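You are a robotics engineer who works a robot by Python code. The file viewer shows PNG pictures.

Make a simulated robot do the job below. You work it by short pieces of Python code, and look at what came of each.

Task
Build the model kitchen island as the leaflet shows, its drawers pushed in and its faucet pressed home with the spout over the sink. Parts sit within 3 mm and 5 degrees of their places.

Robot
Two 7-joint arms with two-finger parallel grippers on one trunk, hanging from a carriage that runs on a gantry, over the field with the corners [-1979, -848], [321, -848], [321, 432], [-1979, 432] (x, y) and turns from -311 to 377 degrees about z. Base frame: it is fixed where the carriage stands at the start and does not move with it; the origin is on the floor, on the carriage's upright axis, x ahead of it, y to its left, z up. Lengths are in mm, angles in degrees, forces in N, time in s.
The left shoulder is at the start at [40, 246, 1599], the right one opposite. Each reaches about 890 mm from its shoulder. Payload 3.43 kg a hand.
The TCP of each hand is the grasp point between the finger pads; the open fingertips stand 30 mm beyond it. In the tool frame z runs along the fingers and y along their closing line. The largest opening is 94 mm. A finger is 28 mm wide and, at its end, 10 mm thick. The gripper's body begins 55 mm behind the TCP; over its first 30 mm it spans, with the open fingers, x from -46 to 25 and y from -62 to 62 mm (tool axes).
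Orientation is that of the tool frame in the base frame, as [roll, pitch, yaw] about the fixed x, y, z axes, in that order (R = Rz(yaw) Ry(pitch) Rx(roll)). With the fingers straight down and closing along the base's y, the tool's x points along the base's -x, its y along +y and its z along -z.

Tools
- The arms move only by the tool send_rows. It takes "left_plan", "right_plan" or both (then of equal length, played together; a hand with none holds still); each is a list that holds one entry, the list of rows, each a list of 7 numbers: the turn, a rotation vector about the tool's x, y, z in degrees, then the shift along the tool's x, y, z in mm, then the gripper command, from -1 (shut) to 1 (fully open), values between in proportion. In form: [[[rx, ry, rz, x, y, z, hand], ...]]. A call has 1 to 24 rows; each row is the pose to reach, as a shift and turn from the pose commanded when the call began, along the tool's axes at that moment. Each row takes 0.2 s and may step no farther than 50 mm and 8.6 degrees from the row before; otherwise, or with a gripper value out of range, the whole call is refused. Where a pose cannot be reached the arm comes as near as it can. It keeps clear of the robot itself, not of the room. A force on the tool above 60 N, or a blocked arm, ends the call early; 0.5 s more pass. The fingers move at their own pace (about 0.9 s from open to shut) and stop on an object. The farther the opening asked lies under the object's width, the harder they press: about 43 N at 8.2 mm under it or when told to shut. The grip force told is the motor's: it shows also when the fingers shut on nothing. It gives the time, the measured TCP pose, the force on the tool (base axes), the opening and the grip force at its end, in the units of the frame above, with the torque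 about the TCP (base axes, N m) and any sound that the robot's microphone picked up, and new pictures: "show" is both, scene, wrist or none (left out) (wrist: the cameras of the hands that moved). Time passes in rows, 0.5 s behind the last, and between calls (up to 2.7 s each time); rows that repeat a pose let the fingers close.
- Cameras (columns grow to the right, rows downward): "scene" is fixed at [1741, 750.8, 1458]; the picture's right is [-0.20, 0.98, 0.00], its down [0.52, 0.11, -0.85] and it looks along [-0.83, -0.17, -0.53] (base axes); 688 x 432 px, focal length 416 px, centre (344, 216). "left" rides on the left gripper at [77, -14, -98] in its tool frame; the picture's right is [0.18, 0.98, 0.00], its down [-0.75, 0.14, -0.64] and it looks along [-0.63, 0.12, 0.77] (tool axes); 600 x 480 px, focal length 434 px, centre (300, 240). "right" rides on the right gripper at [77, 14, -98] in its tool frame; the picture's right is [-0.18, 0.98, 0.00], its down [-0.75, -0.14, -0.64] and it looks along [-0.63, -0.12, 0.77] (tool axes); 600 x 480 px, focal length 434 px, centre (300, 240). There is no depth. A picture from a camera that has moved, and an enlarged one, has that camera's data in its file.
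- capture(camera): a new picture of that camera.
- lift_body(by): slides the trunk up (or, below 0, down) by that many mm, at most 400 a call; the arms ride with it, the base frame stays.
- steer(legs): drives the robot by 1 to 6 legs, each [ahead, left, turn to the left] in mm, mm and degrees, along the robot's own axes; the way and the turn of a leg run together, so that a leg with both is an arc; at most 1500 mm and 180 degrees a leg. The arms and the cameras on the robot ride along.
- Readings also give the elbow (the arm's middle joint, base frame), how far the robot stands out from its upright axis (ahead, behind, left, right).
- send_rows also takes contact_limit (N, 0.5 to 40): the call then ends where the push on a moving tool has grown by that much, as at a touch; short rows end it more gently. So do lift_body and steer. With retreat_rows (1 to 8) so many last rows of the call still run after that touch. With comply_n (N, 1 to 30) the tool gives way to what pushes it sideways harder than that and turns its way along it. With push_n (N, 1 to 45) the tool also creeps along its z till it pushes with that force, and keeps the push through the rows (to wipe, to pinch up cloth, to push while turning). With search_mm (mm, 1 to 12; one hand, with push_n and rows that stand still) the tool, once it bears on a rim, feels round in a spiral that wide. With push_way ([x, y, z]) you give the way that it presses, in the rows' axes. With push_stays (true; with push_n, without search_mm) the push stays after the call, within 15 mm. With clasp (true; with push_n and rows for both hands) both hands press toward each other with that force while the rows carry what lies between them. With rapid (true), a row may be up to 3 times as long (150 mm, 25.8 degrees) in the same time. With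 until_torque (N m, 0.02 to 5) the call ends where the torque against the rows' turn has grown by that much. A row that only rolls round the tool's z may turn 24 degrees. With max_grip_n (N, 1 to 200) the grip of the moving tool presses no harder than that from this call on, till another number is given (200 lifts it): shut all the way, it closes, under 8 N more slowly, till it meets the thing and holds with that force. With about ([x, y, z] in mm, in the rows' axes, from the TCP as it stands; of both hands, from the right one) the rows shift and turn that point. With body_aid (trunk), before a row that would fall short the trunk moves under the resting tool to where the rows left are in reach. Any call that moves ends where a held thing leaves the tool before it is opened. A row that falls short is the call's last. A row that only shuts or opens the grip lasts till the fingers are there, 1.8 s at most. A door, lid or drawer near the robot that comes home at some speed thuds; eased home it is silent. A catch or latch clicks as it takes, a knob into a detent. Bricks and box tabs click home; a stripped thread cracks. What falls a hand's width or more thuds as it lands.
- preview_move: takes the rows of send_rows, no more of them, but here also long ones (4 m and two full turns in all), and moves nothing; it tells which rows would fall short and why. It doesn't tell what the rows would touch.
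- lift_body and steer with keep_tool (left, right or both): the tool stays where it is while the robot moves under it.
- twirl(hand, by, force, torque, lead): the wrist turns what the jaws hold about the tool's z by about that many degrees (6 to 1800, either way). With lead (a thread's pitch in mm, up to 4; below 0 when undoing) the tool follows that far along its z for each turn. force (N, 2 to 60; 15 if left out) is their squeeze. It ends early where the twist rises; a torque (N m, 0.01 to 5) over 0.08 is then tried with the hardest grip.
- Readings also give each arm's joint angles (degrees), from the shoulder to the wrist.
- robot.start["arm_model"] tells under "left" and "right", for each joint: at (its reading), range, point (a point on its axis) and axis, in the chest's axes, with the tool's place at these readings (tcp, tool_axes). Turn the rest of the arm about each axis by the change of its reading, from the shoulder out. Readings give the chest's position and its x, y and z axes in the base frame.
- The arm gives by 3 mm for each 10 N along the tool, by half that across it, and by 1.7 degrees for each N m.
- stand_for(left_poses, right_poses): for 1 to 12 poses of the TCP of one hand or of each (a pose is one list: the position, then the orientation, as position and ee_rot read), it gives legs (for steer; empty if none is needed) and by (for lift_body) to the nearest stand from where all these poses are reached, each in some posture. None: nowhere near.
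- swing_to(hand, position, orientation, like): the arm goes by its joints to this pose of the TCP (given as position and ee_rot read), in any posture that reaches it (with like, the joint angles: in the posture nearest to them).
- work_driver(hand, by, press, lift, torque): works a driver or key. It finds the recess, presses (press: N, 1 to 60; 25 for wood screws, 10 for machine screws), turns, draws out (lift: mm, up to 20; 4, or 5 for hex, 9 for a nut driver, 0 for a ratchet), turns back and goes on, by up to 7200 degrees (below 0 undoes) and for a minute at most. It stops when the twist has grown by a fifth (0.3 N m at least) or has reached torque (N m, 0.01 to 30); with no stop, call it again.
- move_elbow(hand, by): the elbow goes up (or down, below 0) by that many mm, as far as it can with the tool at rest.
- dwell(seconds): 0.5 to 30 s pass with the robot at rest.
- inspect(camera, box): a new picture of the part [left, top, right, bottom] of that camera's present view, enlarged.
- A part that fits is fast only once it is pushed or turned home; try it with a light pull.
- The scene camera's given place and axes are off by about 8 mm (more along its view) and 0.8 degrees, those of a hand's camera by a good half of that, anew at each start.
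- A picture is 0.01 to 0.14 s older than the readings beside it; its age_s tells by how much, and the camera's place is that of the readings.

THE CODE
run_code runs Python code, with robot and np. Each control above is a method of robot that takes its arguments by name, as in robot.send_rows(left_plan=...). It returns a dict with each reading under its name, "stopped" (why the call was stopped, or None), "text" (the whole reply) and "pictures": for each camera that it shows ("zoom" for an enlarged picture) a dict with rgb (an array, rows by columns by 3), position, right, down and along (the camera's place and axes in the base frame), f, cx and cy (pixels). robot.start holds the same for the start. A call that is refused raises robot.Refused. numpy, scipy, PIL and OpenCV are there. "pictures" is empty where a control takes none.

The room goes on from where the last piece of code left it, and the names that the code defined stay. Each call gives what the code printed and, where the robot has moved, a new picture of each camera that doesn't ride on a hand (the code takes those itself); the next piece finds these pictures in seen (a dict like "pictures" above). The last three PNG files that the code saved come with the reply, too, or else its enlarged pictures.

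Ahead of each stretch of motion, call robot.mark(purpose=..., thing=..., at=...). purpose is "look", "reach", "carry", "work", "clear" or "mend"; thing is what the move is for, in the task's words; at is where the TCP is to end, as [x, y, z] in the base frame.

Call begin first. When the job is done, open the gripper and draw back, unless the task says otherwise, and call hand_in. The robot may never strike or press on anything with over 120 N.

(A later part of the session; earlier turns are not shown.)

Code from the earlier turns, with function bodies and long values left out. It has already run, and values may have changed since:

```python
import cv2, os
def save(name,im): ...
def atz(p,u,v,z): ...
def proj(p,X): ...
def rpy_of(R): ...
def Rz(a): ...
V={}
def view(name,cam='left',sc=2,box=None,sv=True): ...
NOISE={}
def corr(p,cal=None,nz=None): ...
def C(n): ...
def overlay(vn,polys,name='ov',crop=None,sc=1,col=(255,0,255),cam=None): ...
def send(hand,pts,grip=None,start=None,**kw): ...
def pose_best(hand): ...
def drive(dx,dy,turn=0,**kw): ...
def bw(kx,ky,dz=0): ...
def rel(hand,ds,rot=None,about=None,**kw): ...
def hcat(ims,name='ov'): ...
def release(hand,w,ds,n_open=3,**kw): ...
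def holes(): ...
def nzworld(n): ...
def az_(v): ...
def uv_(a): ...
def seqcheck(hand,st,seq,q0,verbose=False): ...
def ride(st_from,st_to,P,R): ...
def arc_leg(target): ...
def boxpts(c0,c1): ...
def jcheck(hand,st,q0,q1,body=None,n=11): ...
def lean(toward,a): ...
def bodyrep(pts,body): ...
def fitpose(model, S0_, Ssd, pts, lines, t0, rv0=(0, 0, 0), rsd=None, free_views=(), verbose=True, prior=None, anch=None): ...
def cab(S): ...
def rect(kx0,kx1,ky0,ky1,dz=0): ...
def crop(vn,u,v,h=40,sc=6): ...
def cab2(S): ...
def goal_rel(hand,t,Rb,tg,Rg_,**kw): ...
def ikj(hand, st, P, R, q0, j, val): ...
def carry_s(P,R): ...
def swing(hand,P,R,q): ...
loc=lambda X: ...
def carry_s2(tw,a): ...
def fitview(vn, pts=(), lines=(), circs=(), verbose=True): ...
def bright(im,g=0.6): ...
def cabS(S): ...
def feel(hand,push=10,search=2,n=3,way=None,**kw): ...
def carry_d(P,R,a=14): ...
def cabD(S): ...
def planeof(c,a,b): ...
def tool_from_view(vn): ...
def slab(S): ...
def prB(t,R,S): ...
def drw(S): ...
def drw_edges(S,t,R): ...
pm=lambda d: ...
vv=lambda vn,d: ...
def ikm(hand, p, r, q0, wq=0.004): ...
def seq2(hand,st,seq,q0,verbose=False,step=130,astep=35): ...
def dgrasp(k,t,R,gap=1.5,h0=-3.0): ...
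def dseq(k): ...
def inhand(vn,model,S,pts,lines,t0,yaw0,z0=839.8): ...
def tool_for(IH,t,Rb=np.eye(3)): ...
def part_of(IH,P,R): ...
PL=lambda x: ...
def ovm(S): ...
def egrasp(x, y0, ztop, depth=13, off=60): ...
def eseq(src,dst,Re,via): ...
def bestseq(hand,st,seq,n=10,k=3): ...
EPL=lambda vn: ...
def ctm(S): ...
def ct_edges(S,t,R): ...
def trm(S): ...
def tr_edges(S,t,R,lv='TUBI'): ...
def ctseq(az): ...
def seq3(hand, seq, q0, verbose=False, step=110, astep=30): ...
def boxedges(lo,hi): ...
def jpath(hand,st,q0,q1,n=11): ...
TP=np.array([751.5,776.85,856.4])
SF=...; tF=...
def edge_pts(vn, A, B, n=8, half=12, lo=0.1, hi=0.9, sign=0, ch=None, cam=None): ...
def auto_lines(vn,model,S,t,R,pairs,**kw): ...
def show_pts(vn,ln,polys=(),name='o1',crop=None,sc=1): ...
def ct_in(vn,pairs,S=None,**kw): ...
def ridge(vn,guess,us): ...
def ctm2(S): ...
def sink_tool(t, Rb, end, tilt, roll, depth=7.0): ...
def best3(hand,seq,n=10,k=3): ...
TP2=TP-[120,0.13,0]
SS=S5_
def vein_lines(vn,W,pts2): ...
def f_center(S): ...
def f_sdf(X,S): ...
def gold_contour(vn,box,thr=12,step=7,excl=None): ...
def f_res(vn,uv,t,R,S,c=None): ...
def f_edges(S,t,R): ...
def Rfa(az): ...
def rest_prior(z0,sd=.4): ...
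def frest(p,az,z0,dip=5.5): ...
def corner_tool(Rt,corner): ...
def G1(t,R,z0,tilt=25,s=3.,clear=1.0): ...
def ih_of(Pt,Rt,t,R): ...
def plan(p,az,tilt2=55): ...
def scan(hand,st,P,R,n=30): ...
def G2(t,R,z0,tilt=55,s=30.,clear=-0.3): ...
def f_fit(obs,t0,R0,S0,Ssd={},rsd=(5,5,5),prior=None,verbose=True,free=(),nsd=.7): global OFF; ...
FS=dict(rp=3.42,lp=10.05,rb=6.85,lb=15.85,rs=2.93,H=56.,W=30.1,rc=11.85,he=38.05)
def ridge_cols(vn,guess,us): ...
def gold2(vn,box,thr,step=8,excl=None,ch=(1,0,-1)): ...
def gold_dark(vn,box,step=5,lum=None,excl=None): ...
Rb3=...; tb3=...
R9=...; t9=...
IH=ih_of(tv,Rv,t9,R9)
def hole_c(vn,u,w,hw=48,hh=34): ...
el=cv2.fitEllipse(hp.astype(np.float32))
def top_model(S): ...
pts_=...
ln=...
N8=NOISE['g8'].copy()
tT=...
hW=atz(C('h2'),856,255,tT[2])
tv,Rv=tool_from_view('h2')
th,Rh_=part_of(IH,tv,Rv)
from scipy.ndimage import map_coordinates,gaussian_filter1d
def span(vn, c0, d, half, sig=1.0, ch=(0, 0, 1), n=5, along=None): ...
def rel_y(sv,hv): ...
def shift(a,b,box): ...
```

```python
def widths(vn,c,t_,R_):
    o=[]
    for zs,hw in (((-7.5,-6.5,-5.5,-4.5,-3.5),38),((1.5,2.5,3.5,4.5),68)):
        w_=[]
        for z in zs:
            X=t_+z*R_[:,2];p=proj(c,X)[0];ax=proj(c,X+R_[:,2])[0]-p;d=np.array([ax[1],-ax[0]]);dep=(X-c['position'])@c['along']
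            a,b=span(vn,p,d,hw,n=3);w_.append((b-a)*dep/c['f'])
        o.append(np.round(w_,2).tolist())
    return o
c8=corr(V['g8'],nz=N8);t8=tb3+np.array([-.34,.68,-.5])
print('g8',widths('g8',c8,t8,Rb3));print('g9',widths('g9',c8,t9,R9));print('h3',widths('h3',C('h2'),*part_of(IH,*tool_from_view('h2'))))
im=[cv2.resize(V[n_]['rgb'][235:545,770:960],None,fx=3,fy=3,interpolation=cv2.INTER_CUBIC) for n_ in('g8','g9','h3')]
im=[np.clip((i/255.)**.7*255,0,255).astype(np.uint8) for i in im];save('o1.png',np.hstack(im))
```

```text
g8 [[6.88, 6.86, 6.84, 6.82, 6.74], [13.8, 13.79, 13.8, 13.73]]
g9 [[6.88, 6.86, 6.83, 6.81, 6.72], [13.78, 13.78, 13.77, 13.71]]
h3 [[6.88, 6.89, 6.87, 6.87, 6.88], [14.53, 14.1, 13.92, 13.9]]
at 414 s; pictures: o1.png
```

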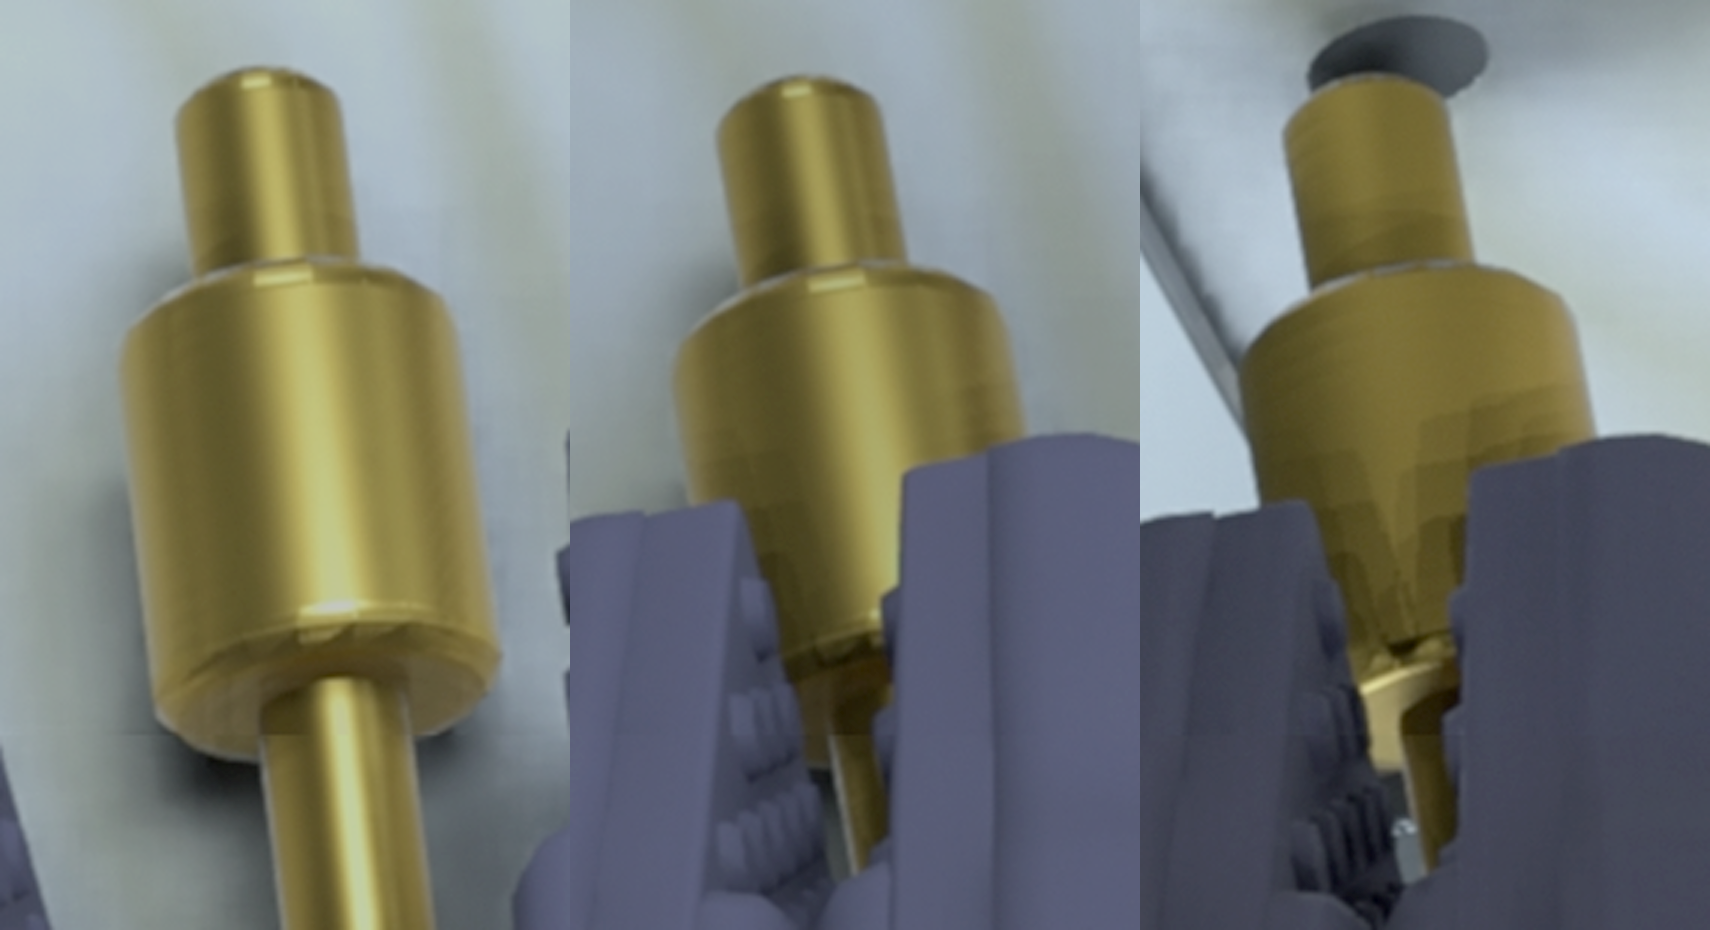

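```python
P,R=pose_best('right')
d=np.array([-1.2,-1.65,0])
pts=[(P+d+[0,0,z],R) for z in (-0.7,-1.4,-2.3,-3.2,-4.2,-5.4,-7)]
r=send('right',pts,-1,start=(P,R),contact_limit=3)
v=view('h4','right',3,sv=False)
v=view('h4z','right',6,[235,50,335,150])
v=view('s_z','scene',6,[370,115,450,190],sv=False);overlay('s_z',[],'o2',crop=(150,200,260,310),sc=6)
```

```text
stop None t 415.2 right [726.2, 671.6, 1043.2] [176.9, 41.3, -2.5] F [-0.1, -0.8, 0.1] T [0.0, 0.01, 0.01] w 4.2 42.8 q [-31, 94, -71, 99, 28, 33, 30] el [837.3, 706.0, 1538.4] st [320.1, 428.4, 1548.5, 113.6]
  >> ["right joints allow a turn about the tool's z of: [140.0, -200.0]"]
at 415 s; pictures: scene, h4z.png, o2.png
```

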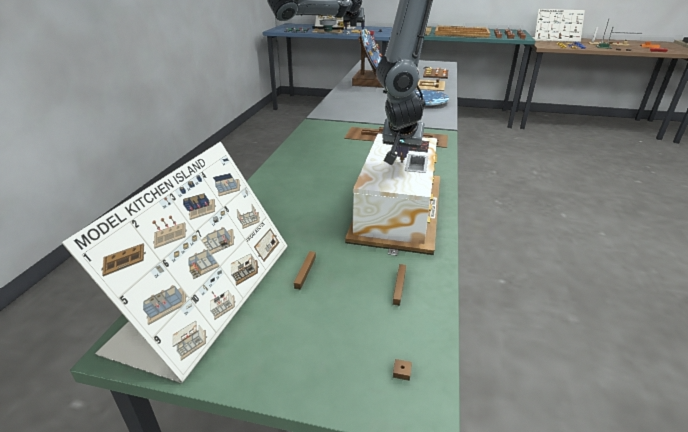

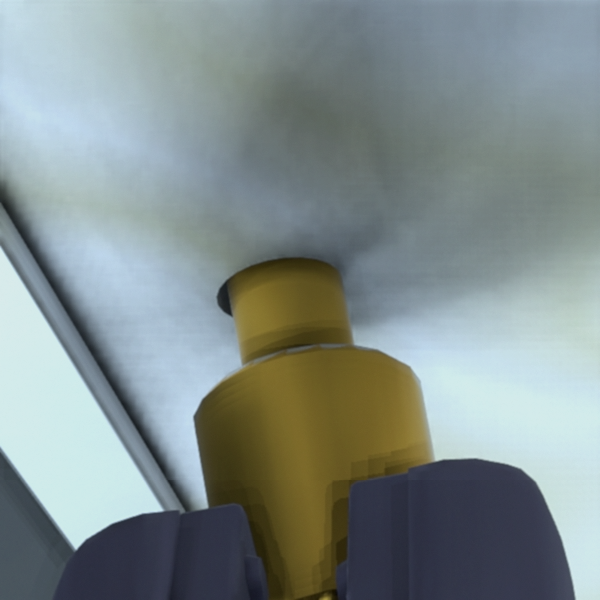

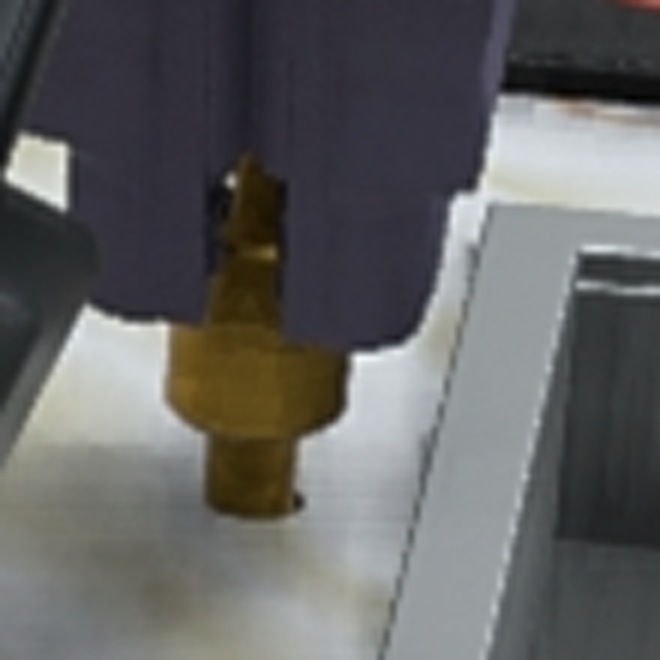

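```python
P,R=pose_best('right')
robot.mark(purpose='work',thing='faucet',at=[float(P[0]),float(P[1]),float(P[2]-6)])
d=np.array([0.1,0.25,0])
pts=[(P+d+[0,0,-z],R) for z in np.arange(1.5,12.1,1.0)]
r=send('right',pts,-1,start=(P,R),contact_limit=15);print(r['text'][-600:])
v=view('h5','right',3,sv=False)
v=view('h5z','right',6,[235,60,335,160])
v=view('s_1','scene',6,[370,115,450,190],sv=False);overlay('s_1',[],'o2',crop=(150,200,260,310),sc=6)
```

```text
stop stopped in row 10 (right hand): the force on the tool changed by as much as was asked; the commanded pose now lies on the row's line, as far along as the tool got t 417.8 right [726.8, 670.1, 1036.2] [176.9, 41.5, -2.6] F [0.9, 2.0, -0.4] T [-0.06, 0.14, -0.13] w 4.2 42.9 q [-30, 93, -70, 98, 28, 33, 30] el [839.1, 703.0, 1531.7] st [320.2, 428.6, 1548.4, 113.6]
  >> ["right joints allow a turn about the tool's z of: [140.0, -200.0]", 'heard: snap', "stopped in row 10 (right hand): the force on the tool changed by as much as was asked; the commanded pose now lies on the row's line, as far along as the tool got"]
ght_joint angles: [-30.5, 92.8, -70.3, 97.5, 27.9, 33.4, 29.5]
right_elbow: [839.1, 703.0, 1531.7]
right joints allow a turn about the tool's z of: [140.0, -200.0]
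trunk travel left (down, up): [-702.0, 79.0]
robot x, y, heading: [323.6, 426.5, 113.6]
stands out: [235.0, 260.0, 733.0, 642.0]
chest position: [320.2, 428.6, 1548.4]
chest axes: [[-0.4004, 0.9163, 0.0002], [-0.9163, -0.4004, -0.0002], [-0.0001, -0.0003, 1.0]]
heard: snap
stopped in row 10 (right hand): the force on the tool changed by as much as was asked; the commanded pose now lies on the row's line, as far along as the tool got
at 418 s; pictures: scene, h5z.png, o2.png
```

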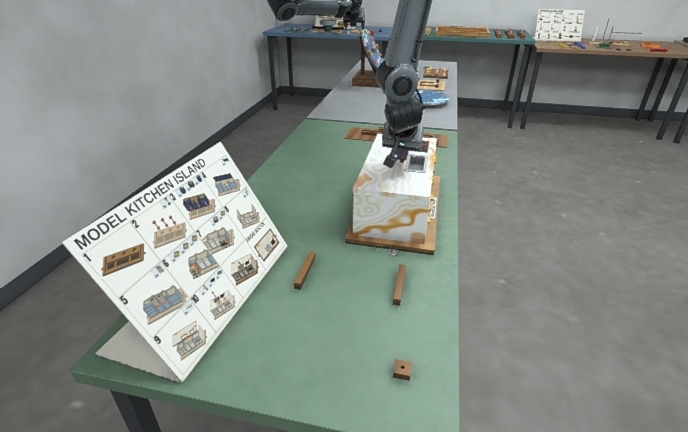

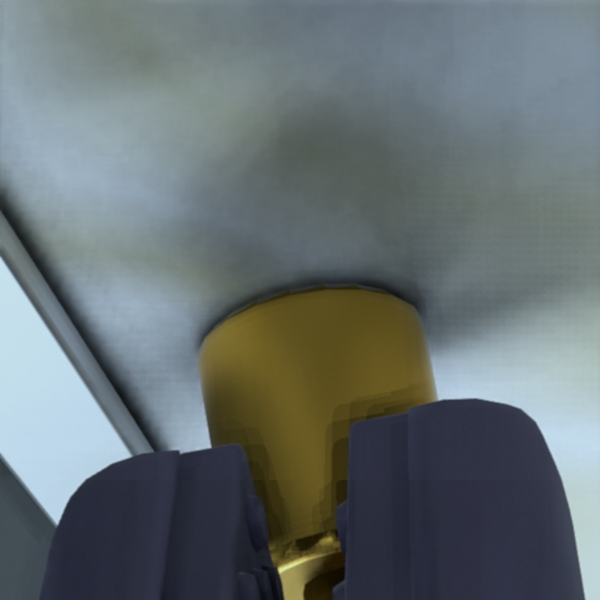

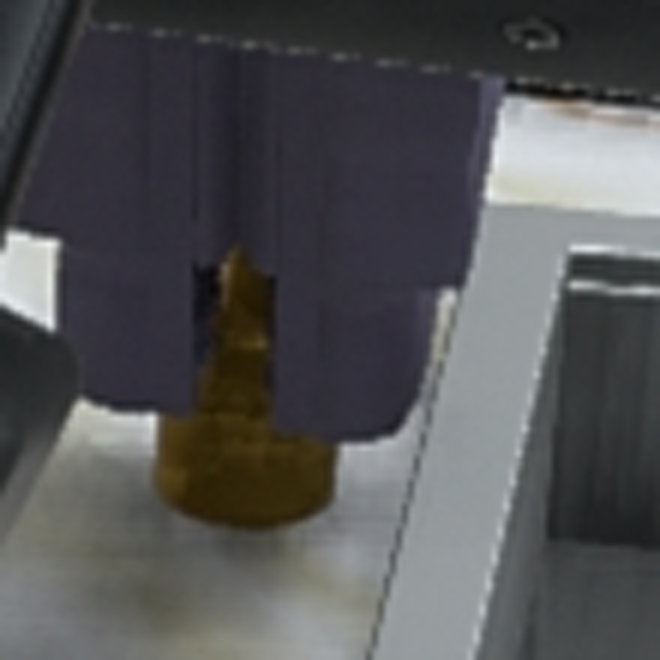

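```python
P,R=pose_best('right')
robot.mark(purpose='work',thing='faucet',at=[float(P[0]),float(P[1]),float(P[2]+1)])
pts=[(P+[0,0,z],R) for z in (.4,.8,1.1,1.1,1.1)]
r=send('right',pts,-1,start=(P,R),contact_limit=4.5)
v=view('h6z','right',6,[235,60,335,160])
v=view('s_2','scene',6,[370,115,450,190],sv=False);overlay('s_2',[],'o2',crop=(150,200,260,310),sc=6)
print('base in scene',shift('s_1','s_2',(172,275,210,292)),'sink',shift('s_1','s_2',(205,310,260,345)))
```

```text
stop None t 418.9 right [726.9, 670.2, 1036.6] [177.0, 41.3, -2.4] F [0.0, -0.3, -0.9] T [0.04, 0.01, -0.04] w 4.2 42.6 q [-31, 93, -70, 98, 28, 33, 29] el [839.5, 703.9, 1534.2] st [320.1, 428.5, 1548.5, 113.6]
  >> ["right joints allow a turn about the tool's z of: [140.0, -200.0]", 'heard: pop']
base in scene [-1.14 -1.59] sink [-0.01 -0.01]
at 419 s; pictures: scene, h6z.png, o2.png
```

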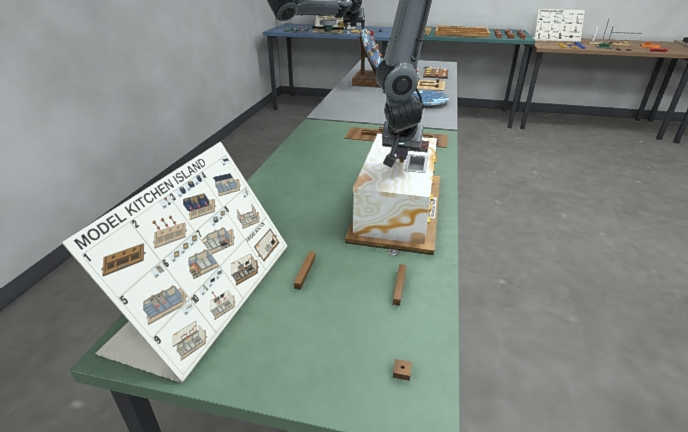

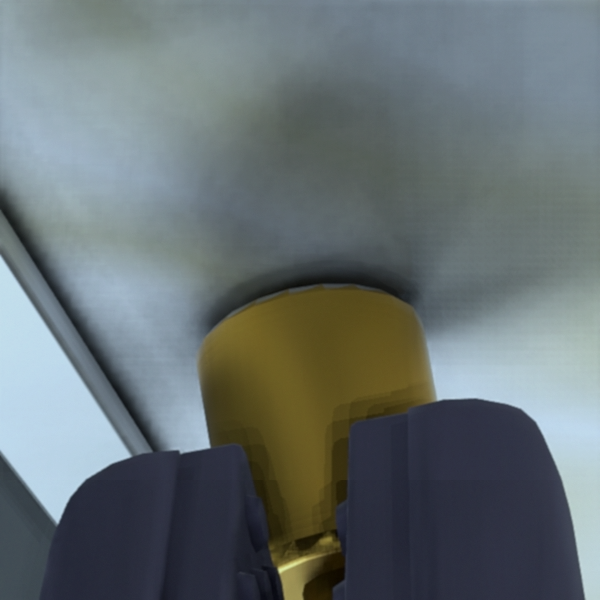

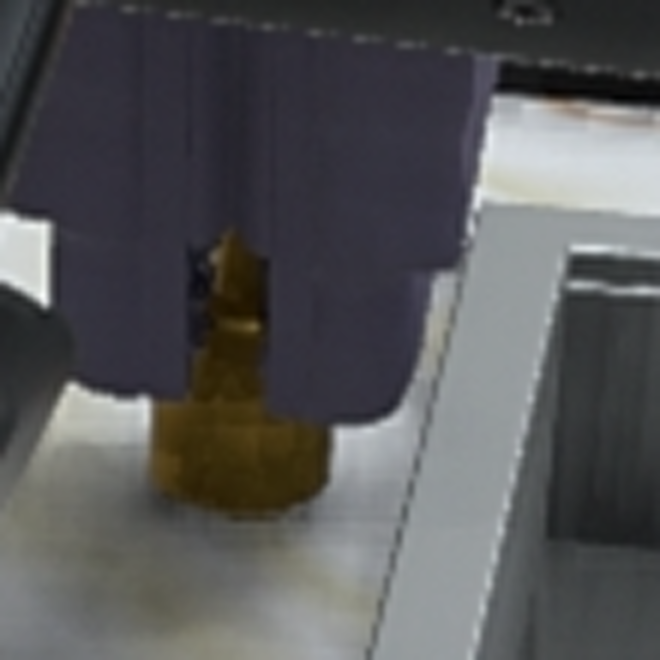

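```python
P,R=pose_best('right')
robot.mark(purpose='mend',thing='faucet',at=[float(P[0]),float(P[1]),float(P[2]+7.3)])
pts=[(P+[0,0.4*f_,7.3*f_],R) for f_ in (.3,.7,1.)]
r=send('right',pts,-1,start=(P,R),contact_limit=4)
v=view('h7','right',3)
v=view('h7z','right',6,[235,50,335,150])
v=view('s_3','scene',6,[370,115,450,190],sv=False);overlay('s_3',[],'o2',crop=(150,200,260,310),sc=6)
```

```text
stop None t 419.9 right [726.9, 670.5, 1044.0] [177.1, 41.2, -2.4] F [0.8, 0.2, 0.1] T [0.0, 0.0, -0.03] w 4.2 42.7 q [-31, 94, -71, 99, 29, 33, 30] el [838.4, 706.0, 1537.4] st [320.1, 428.4, 1548.5, 113.6]
  >> ["right joints allow a turn about the tool's z of: [140.0, -200.0]"]
at 420 s; pictures: scene, h7.png, h7z.png, o2.png
```

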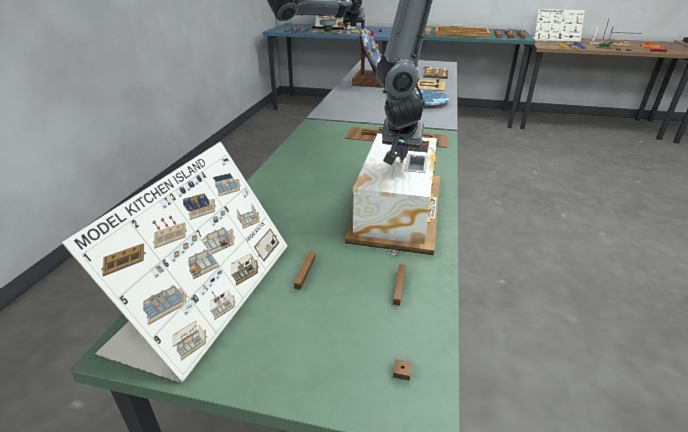

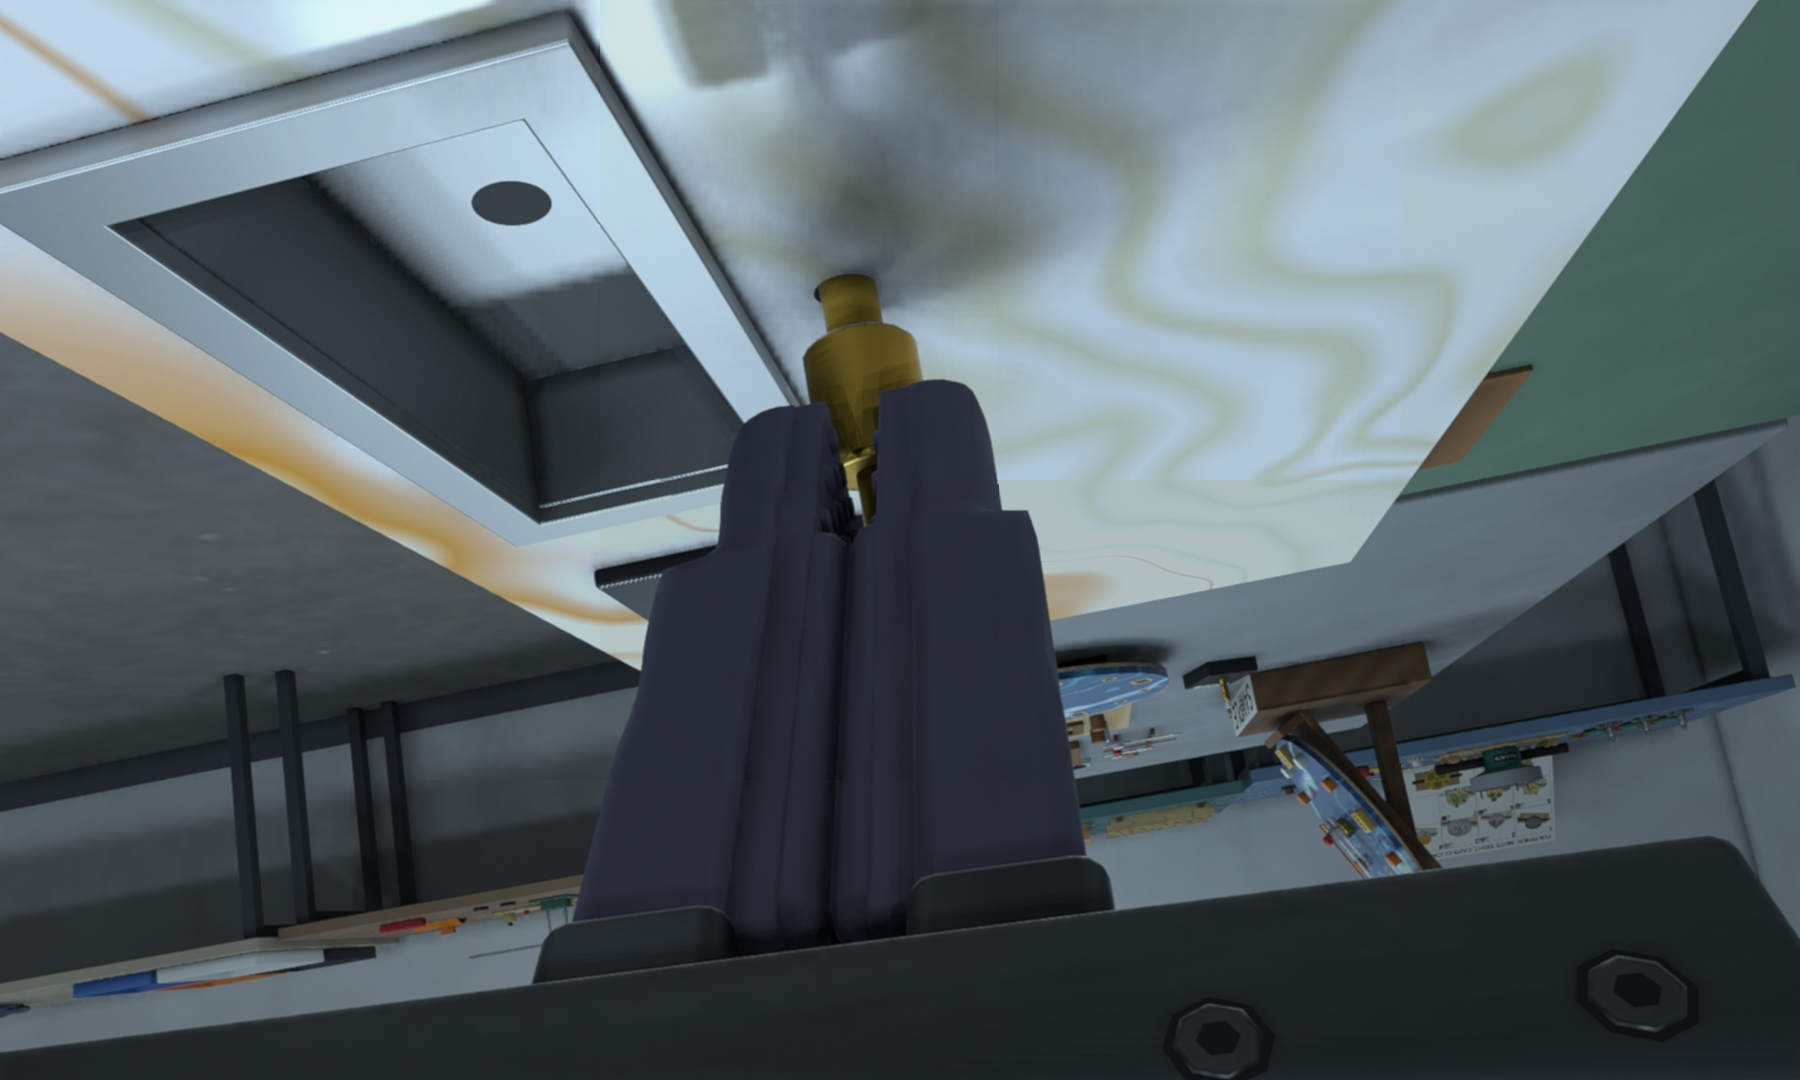

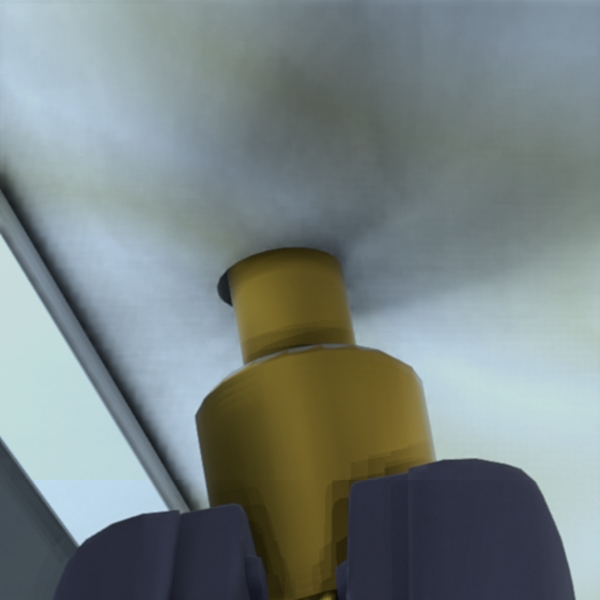

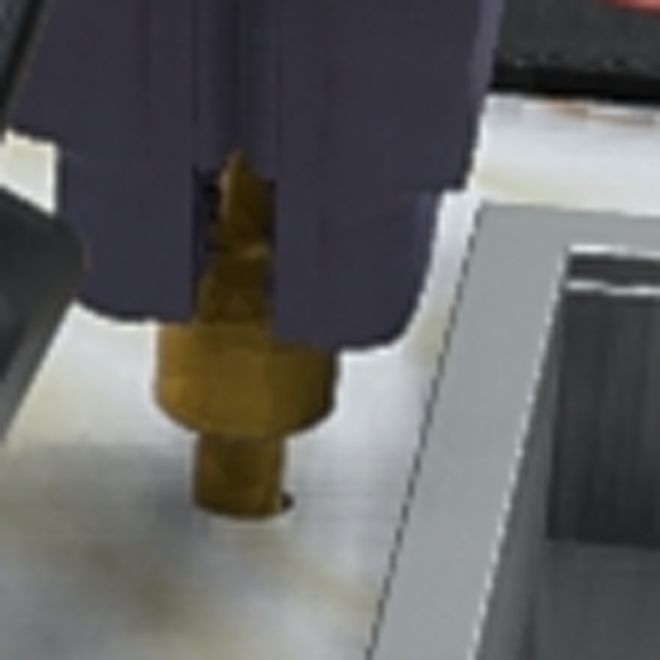

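```python
P,R=pose_best('right')
robot.mark(purpose='mend',thing='faucet',at=[float(P[0]),float(P[1]+0.6),float(P[2]-7.5)])
pts=[(P+np.array([-0.15,0.6,-2.0])*f_,R) for f_ in (.5,1.)]
r=send('right',pts,-1,start=(P,R),contact_limit=4)
v=view('h8z','right',6,[255,80,310,130],sv=False);overlay('h8z',[],'o1',sc=3)
v=view('s_4','scene',6,[370,115,450,190],sv=False);overlay('s_4',[],'o2',crop=(150,200,260,310),sc=6)
```

```text
stop None t 420.6 right [725.9, 669.8, 1041.9] [177.0, 41.2, -2.4] F [0.9, 0.2, -0.2] T [0.03, 0.0, -0.01] w 4.2 43.0 q [-31, 94, -71, 99, 29, 33, 30] el [839.2, 707.1, 1537.1] st [320.1, 428.4, 1548.5, 113.6]
  >> ["right joints allow a turn about the tool's z of: [140.0, -200.0]"]
at 421 s; pictures: scene, o1.png, o2.png
```

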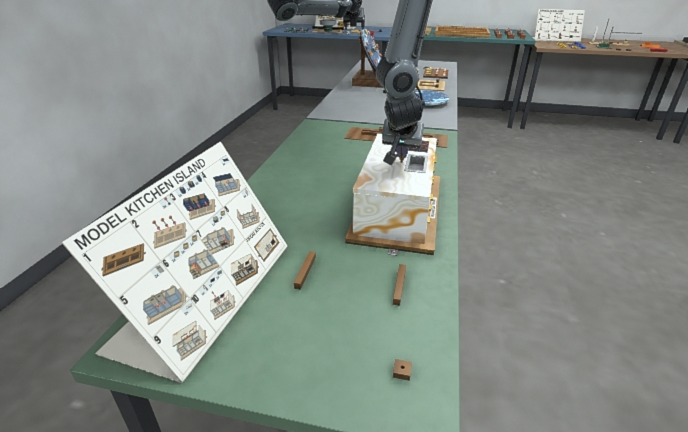

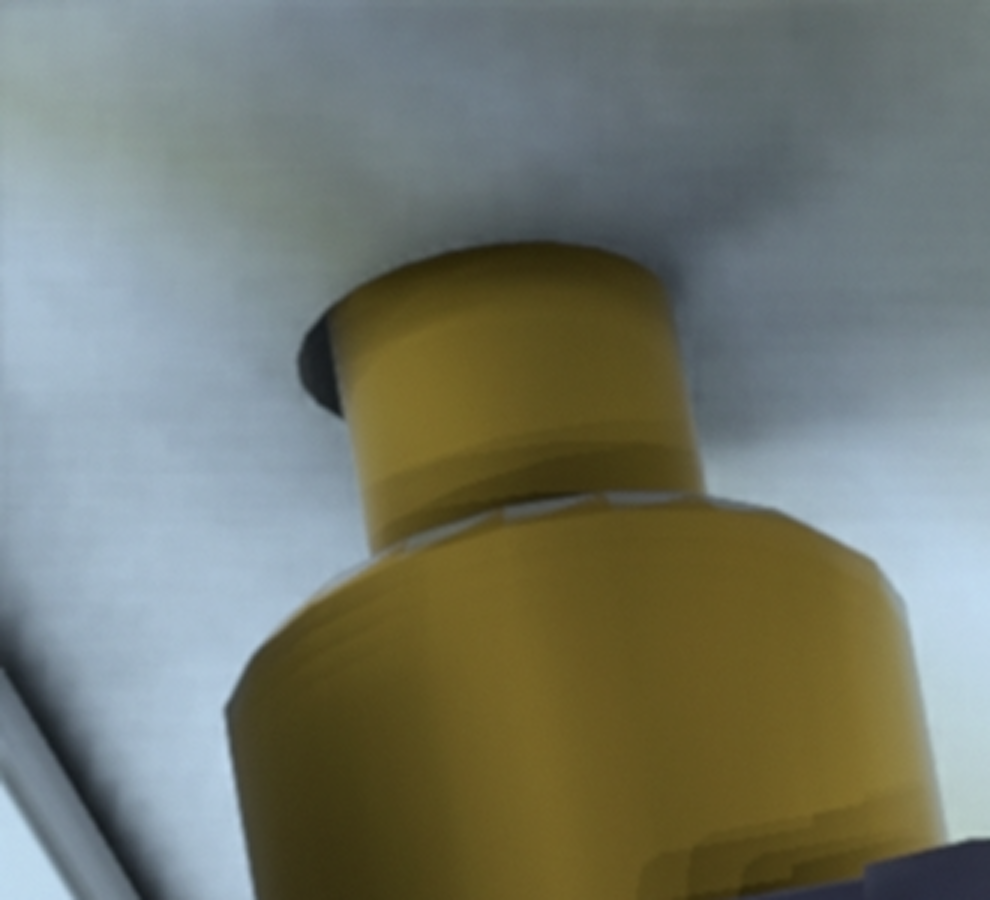

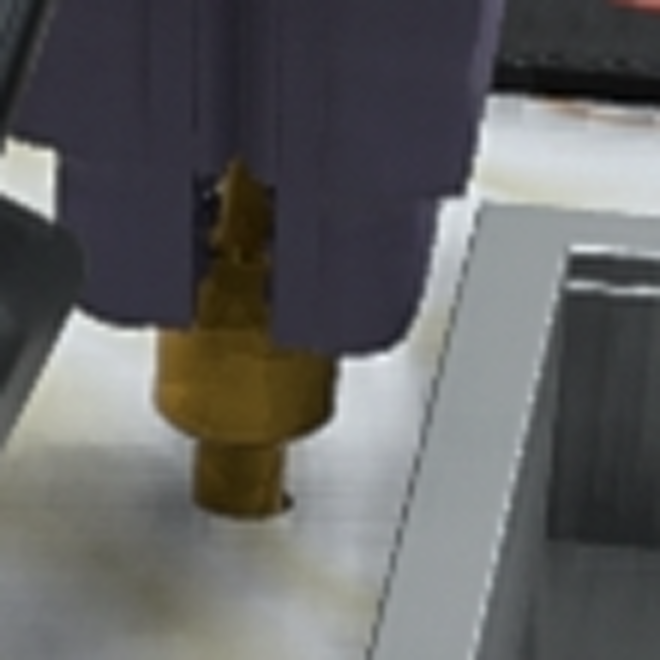

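```python
P,R=pose_best('right')
robot.mark(purpose='work',thing='faucet',at=[float(P[0]),float(P[1]+0.7),float(P[2]-6.5)])
zs=[1.5,3,4.5,5.7,6.7,7.7,8.7,9.7,10.7,11.7,12.7,13.7,14.7]
pts=[(P+[-0.1,min(0.6,.25*z)+0.04*max(0,z-6),-z],R) for z in zs]
r=send('right',pts,-1,start=(P,R),contact_limit=24)
v=view('h9z','right',6,[235,60,335,160])
v=view('s_5','scene',6,[370,115,450,190],sv=False);overlay('s_5',[],'o2',crop=(150,200,260,310),sc=6)
print('sink shift',shift('s_4','s_5',(205,310,260,345)))
```

```text
stop stopped in row 13 (right hand): the force on the tool changed by as much as was asked; the commanded pose now lies on the row's line, as far along as the tool got t 423.8 right [726.2, 669.8, 1036.8] [176.4, 42.2, -2.5] F [1.1, -2.1, 0.2] T [0.0, 0.18, 0.03] w 4.2 43.5 q [-30, 92, -70, 97, 27, 35, 29] el [838.6, 700.2, 1530.8] st [320.2, 428.2, 1548.3, 113.6]
  >> ["right joints allow a turn about the tool's z of: [140.0, -200.0]", 'heard: snap', "stopped in row 13 (right hand): the force on the tool changed by as much as was asked; the commanded pose now lies on the row's line, as far along as the tool got"]
sink shift [ 0.08 -0.07]
at 424 s; pictures: scene, h9z.png, o2.png
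```

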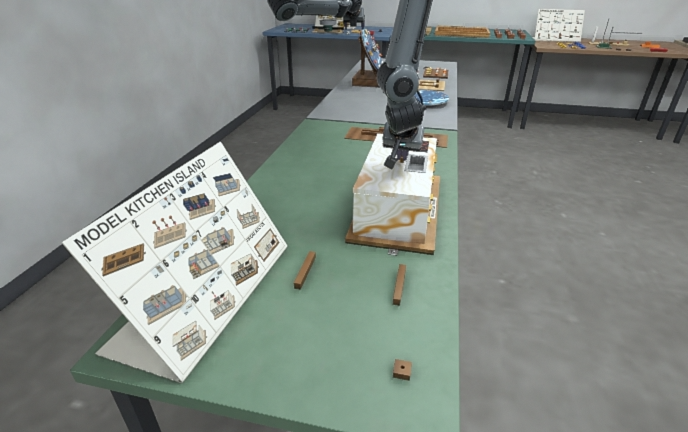

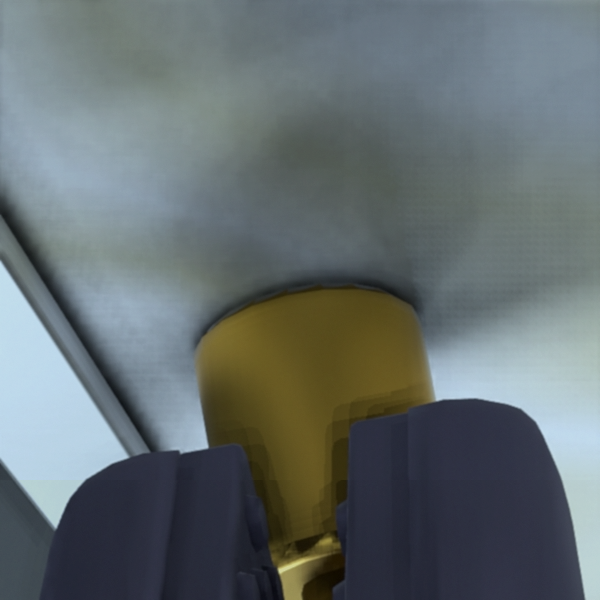

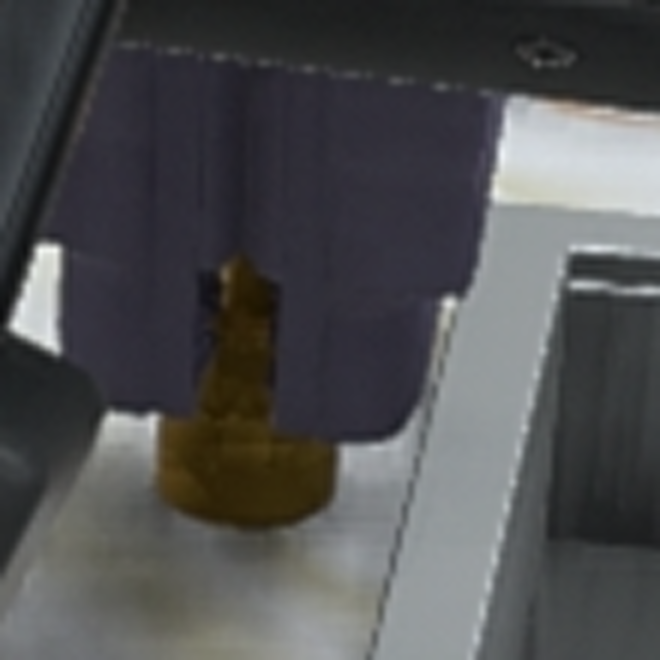

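```python
P,R=pose_best('right')
robot.mark(purpose='work',thing='faucet',at=[float(P[0]),float(P[1]),float(P[2]+1)])
r=send('right',[(P,R)]*4,-1,start=(P,R),max_grip_n=2.5)
print([l for l in r['text'].split('\n') if 'force' in l or 'heard' in l])
v=view('s_6','scene',6,[370,115,450,190],sv=False);overlay('s_6',[],'o2',crop=(150,200,260,310),sc=6)
print('base',shift('s_5','s_6',(172,275,210,292)))
```

```text
stop None t 424.6 right [726.2, 669.9, 1037.1] [176.9, 41.2, -2.3] F [-0.1, -4.4, 5.2] T [-0.08, 0.08, 0.09] w 5.4 5.5 q [-30, 93, -70, 98, 27, 33, 29] el [838.6, 701.7, 1535.4] st [320.3, 428.0, 1548.5, 113.6]
  >> ["right joints allow a turn about the tool's z of: [140.0, -200.0]"]
['left_contact_force: [1.2, -0.6, -0.6]', 'left_mean force: [-0.21, -0.26, -0.02]', 'left_grip_force: 0.0', 'right_contact_force: [-0.1, -4.4, 5.2]', 'right_mean force: [-0.26, -3.49, 3.42]', 'right_grip_force: 5.5']
base [0.23 0.08]
at 425 s; pictures: scene, o2.png
```

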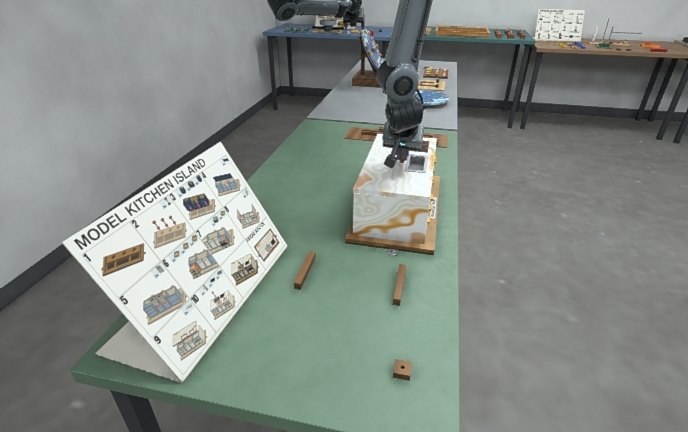

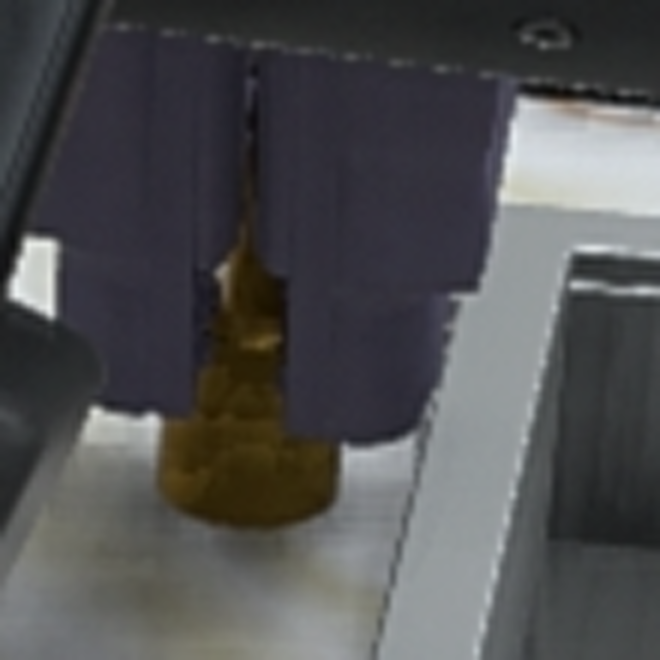

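```python
P,R=pose_best('right')
d=np.array([0,-0.6,1.15])
r=send('right',[(P+d*.5,R)]+[(P+d,R)]*4,-1,start=(P,R))
print([l for l in r['text'].split('\n') if ('force' in l and 'right' in l) or 'heard' in l])
```

```text
stop None t 425.7 right [726.1, 672.0, 1036.8] [176.8, 41.3, -2.2] F [0.0, -2.2, -0.4] T [-0.05, -0.02, 0.08] w 5.4 6.1 q [-30, 93, -70, 98, 27, 33, 29] el [838.6, 701.7, 1535.4] st [320.2, 428.2, 1548.5, 113.6]
  >> ["right joints allow a turn about the tool's z of: [140.0, -200.0]"]
['right_contact_force: [0.0, -2.2, -0.4]', 'right_mean force: [0.45, -2.01, 0.62]', 'right_grip_force: 6.1']
at 426 s; pictures: scene
```

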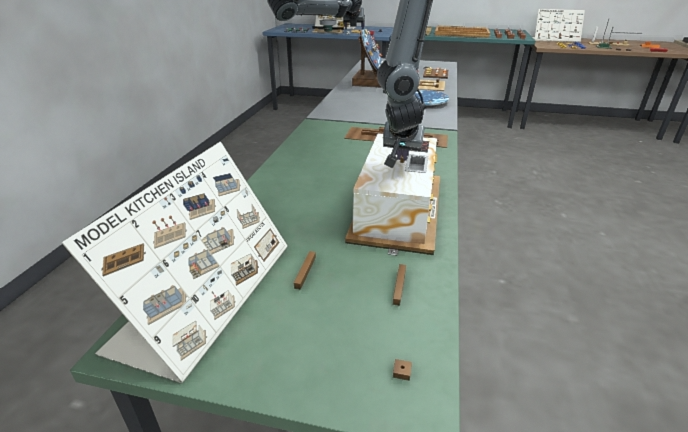

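```python
P,R=pose_best('right')
d=np.array([0,-0.4,0.45])
r=send('right',[(P+d,R)]*4,-1,start=(P,R))
print([l for l in r['text'].split('\n') if ('force' in l and 'right' in l) or 'heard' in l])
v=view('s_7','scene',6,[370,115,450,190],sv=False);overlay('s_7',[],'o2',crop=(150,200,260,310),sc=6)
print('base',shift('s_5','s_7',(172,275,210,292)))
v=view('h10z','right',6,[235,60,335,160])
```

```text
stop None t 426.6 right [726.2, 671.9, 1036.7] [177.0, 41.4, -2.3] F [-1.3, -1.4, 0.8] T [0.01, 0.03, 0.02] w 5.4 5.7 q [-30, 93, -70, 98, 27, 33, 29] el [838.6, 701.7, 1535.4] st [319.9, 428.3, 1548.5, 113.6]
  >> ["right joints allow a turn about the tool's z of: [140.0, -200.0]"]
['right_contact_force: [-1.3, -1.4, 0.8]', 'right_mean force: [-1.79, -0.93, 0.71]', 'right_grip_force: 5.7']
base [1.69 0.21]
at 427 s; pictures: scene, o2.png, h10z.png
```

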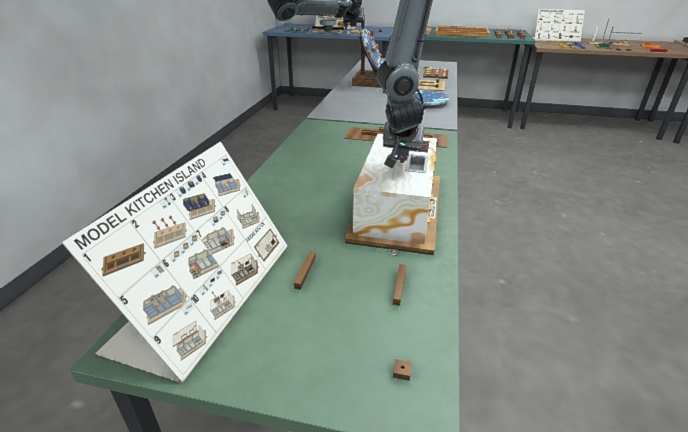

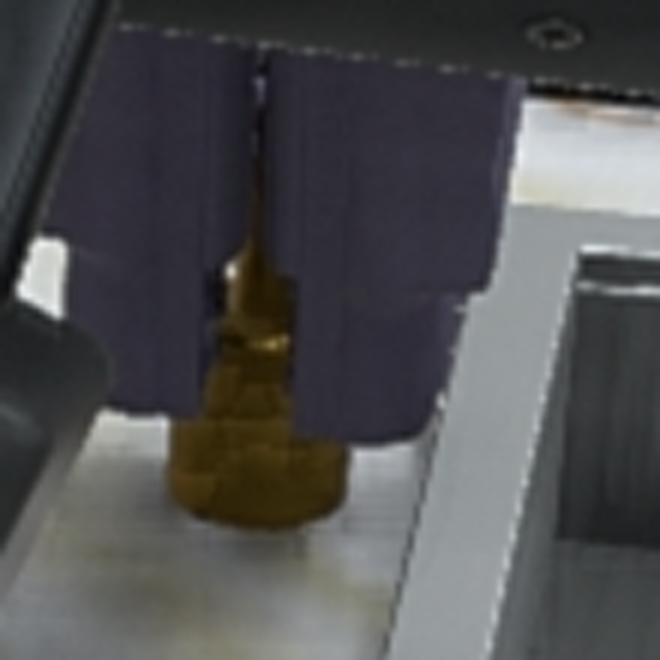

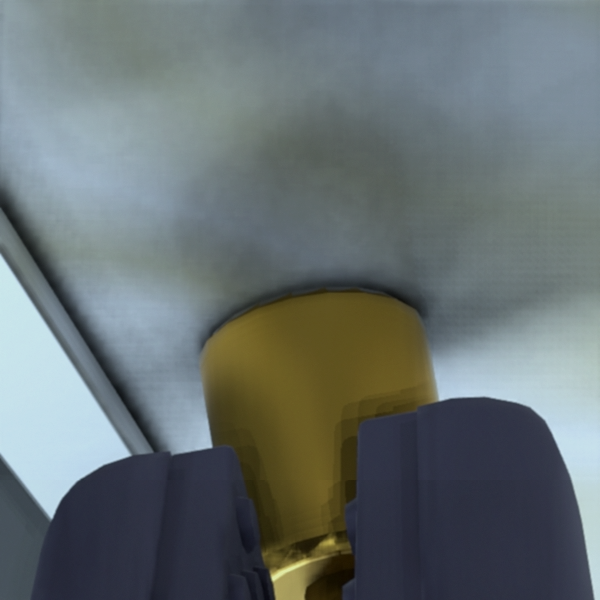

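```python
P,R=pose_best('right')
pts=[(P+[-0.25,-0.1,z],R) for z in (.3,.6,.9,1.2,1.5)]
r=send('right',pts,-1,start=(P,R),contact_limit=2.5)
print([l for l in r['text'].split('\n') if ('force' in l and 'right' in l) or 'heard' in l])
v=view('s_8','scene',6,[370,115,450,190],sv=False);overlay('s_8',[],'o2',crop=(150,200,260,310),sc=6)
print('base',shift('s_7','s_8',(172,275,212,292)),'sink',shift('s_7','s_8',(205,310,260,345)))
v=view('h11z','right',6,[235,60,335,160])
```

```text
stop stopped in row 2 (right hand): the force on the tool changed by as much as was asked; the commanded pose now lies on the row's line, as far along as the tool got t 427.6 right [726.2, 671.9, 1036.8] [177.0, 41.3, -2.2] F [1.1, 0.1, 1.3] T [0.0, -0.06, -0.01] w 5.4 5.2 q [-30, 93, -70, 98, 27, 33, 29] el [838.6, 701.7, 1535.4] st [320.1, 428.4, 1548.5, 113.6]
  >> ["right joints allow a turn about the tool's z of: [140.0, -200.0]", "stopped in row 2 (right hand): the force on the tool changed by as much as was asked; the commanded pose now lies on the row's line, as far along as the tool got"]
['right_contact_force: [1.1, 0.1, 1.3]', 'right_grip_force: 5.2', "stopped in row 2 (right hand): the force on the tool changed by as much as was asked; the commanded pose now lies on the row's line, as far along as the tool got"]
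base [ 0.   -0.06] sink [ 0.01 -0.02]
at 428 s; pictures: scene, o2.png, h11z.png
```

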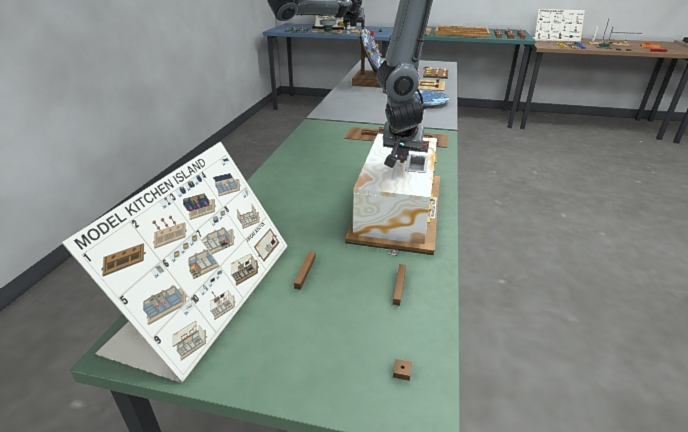

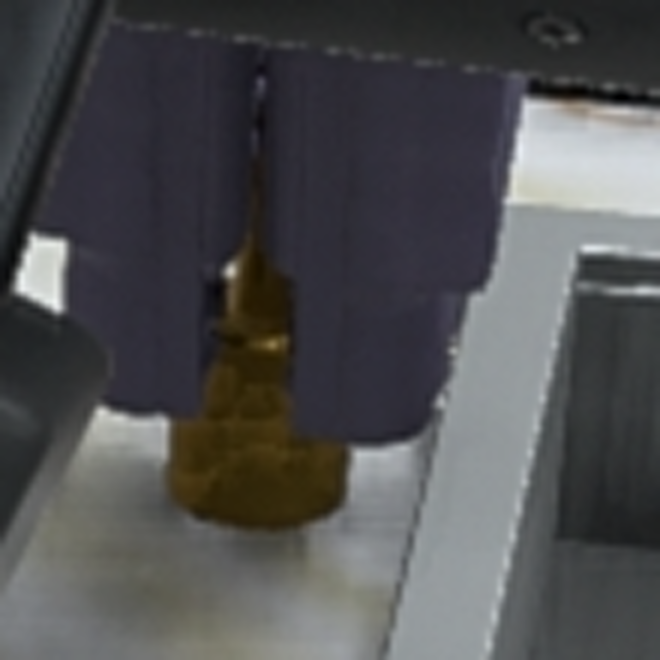

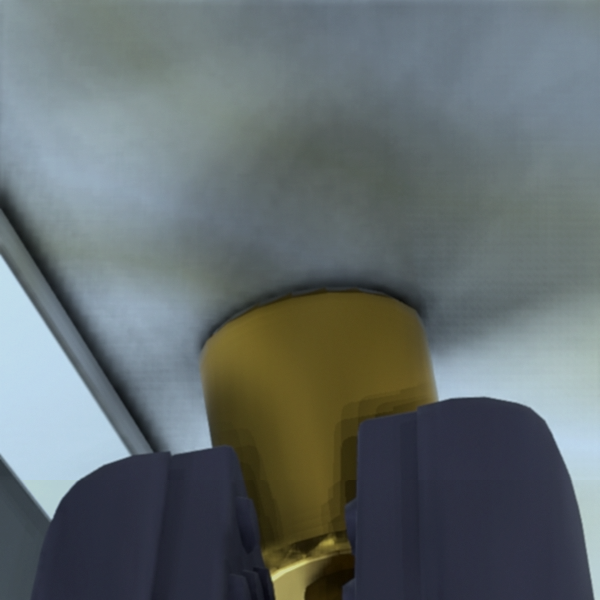

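```python
P,R=pose_best('right')
pts=[(P+[0,0,z],R) for z in (.4,.75,.75,.75,.75)]
r=send('right',pts,-1,start=(P,R))
print([l for l in r['text'].split('\n') if ('force' in l and 'right' in l) or 'heard' in l])
v=view('s_9','scene',6,[370,115,450,190],sv=False);overlay('s_9',[],'o2',crop=(150,200,260,310),sc=6)
print('base',shift('s_8','s_9',(172,275,212,292)),'sink',shift('s_8','s_9',(205,310,260,345)),'hand',shift('s_8','s_9',(215,190,260,215)))
```

```text
stop None t 428.6 right [726.1, 671.8, 1036.9] [177.0, 41.1, -2.2] F [0.5, 0.4, -4.3] T [-0.03, -0.1, -0.02] w 5.4 4.8 q [-30, 93, -70, 98, 27, 33, 29] el [842.5, 703.3, 1534.5] st [320.1, 428.3, 1548.5, 113.6]
  >> ["right joints allow a turn about the tool's z of: [140.0, -200.0]"]
['right_contact_force: [0.5, 0.4, -4.3]', 'right_mean force: [0.67, 0.44, -4.23]', 'right_grip_force: 4.8']
base [-0.04  0.05] sink [-0.01 -0.02] hand [-0.29 -0.75]
at 429 s; pictures: scene, o2.png
```

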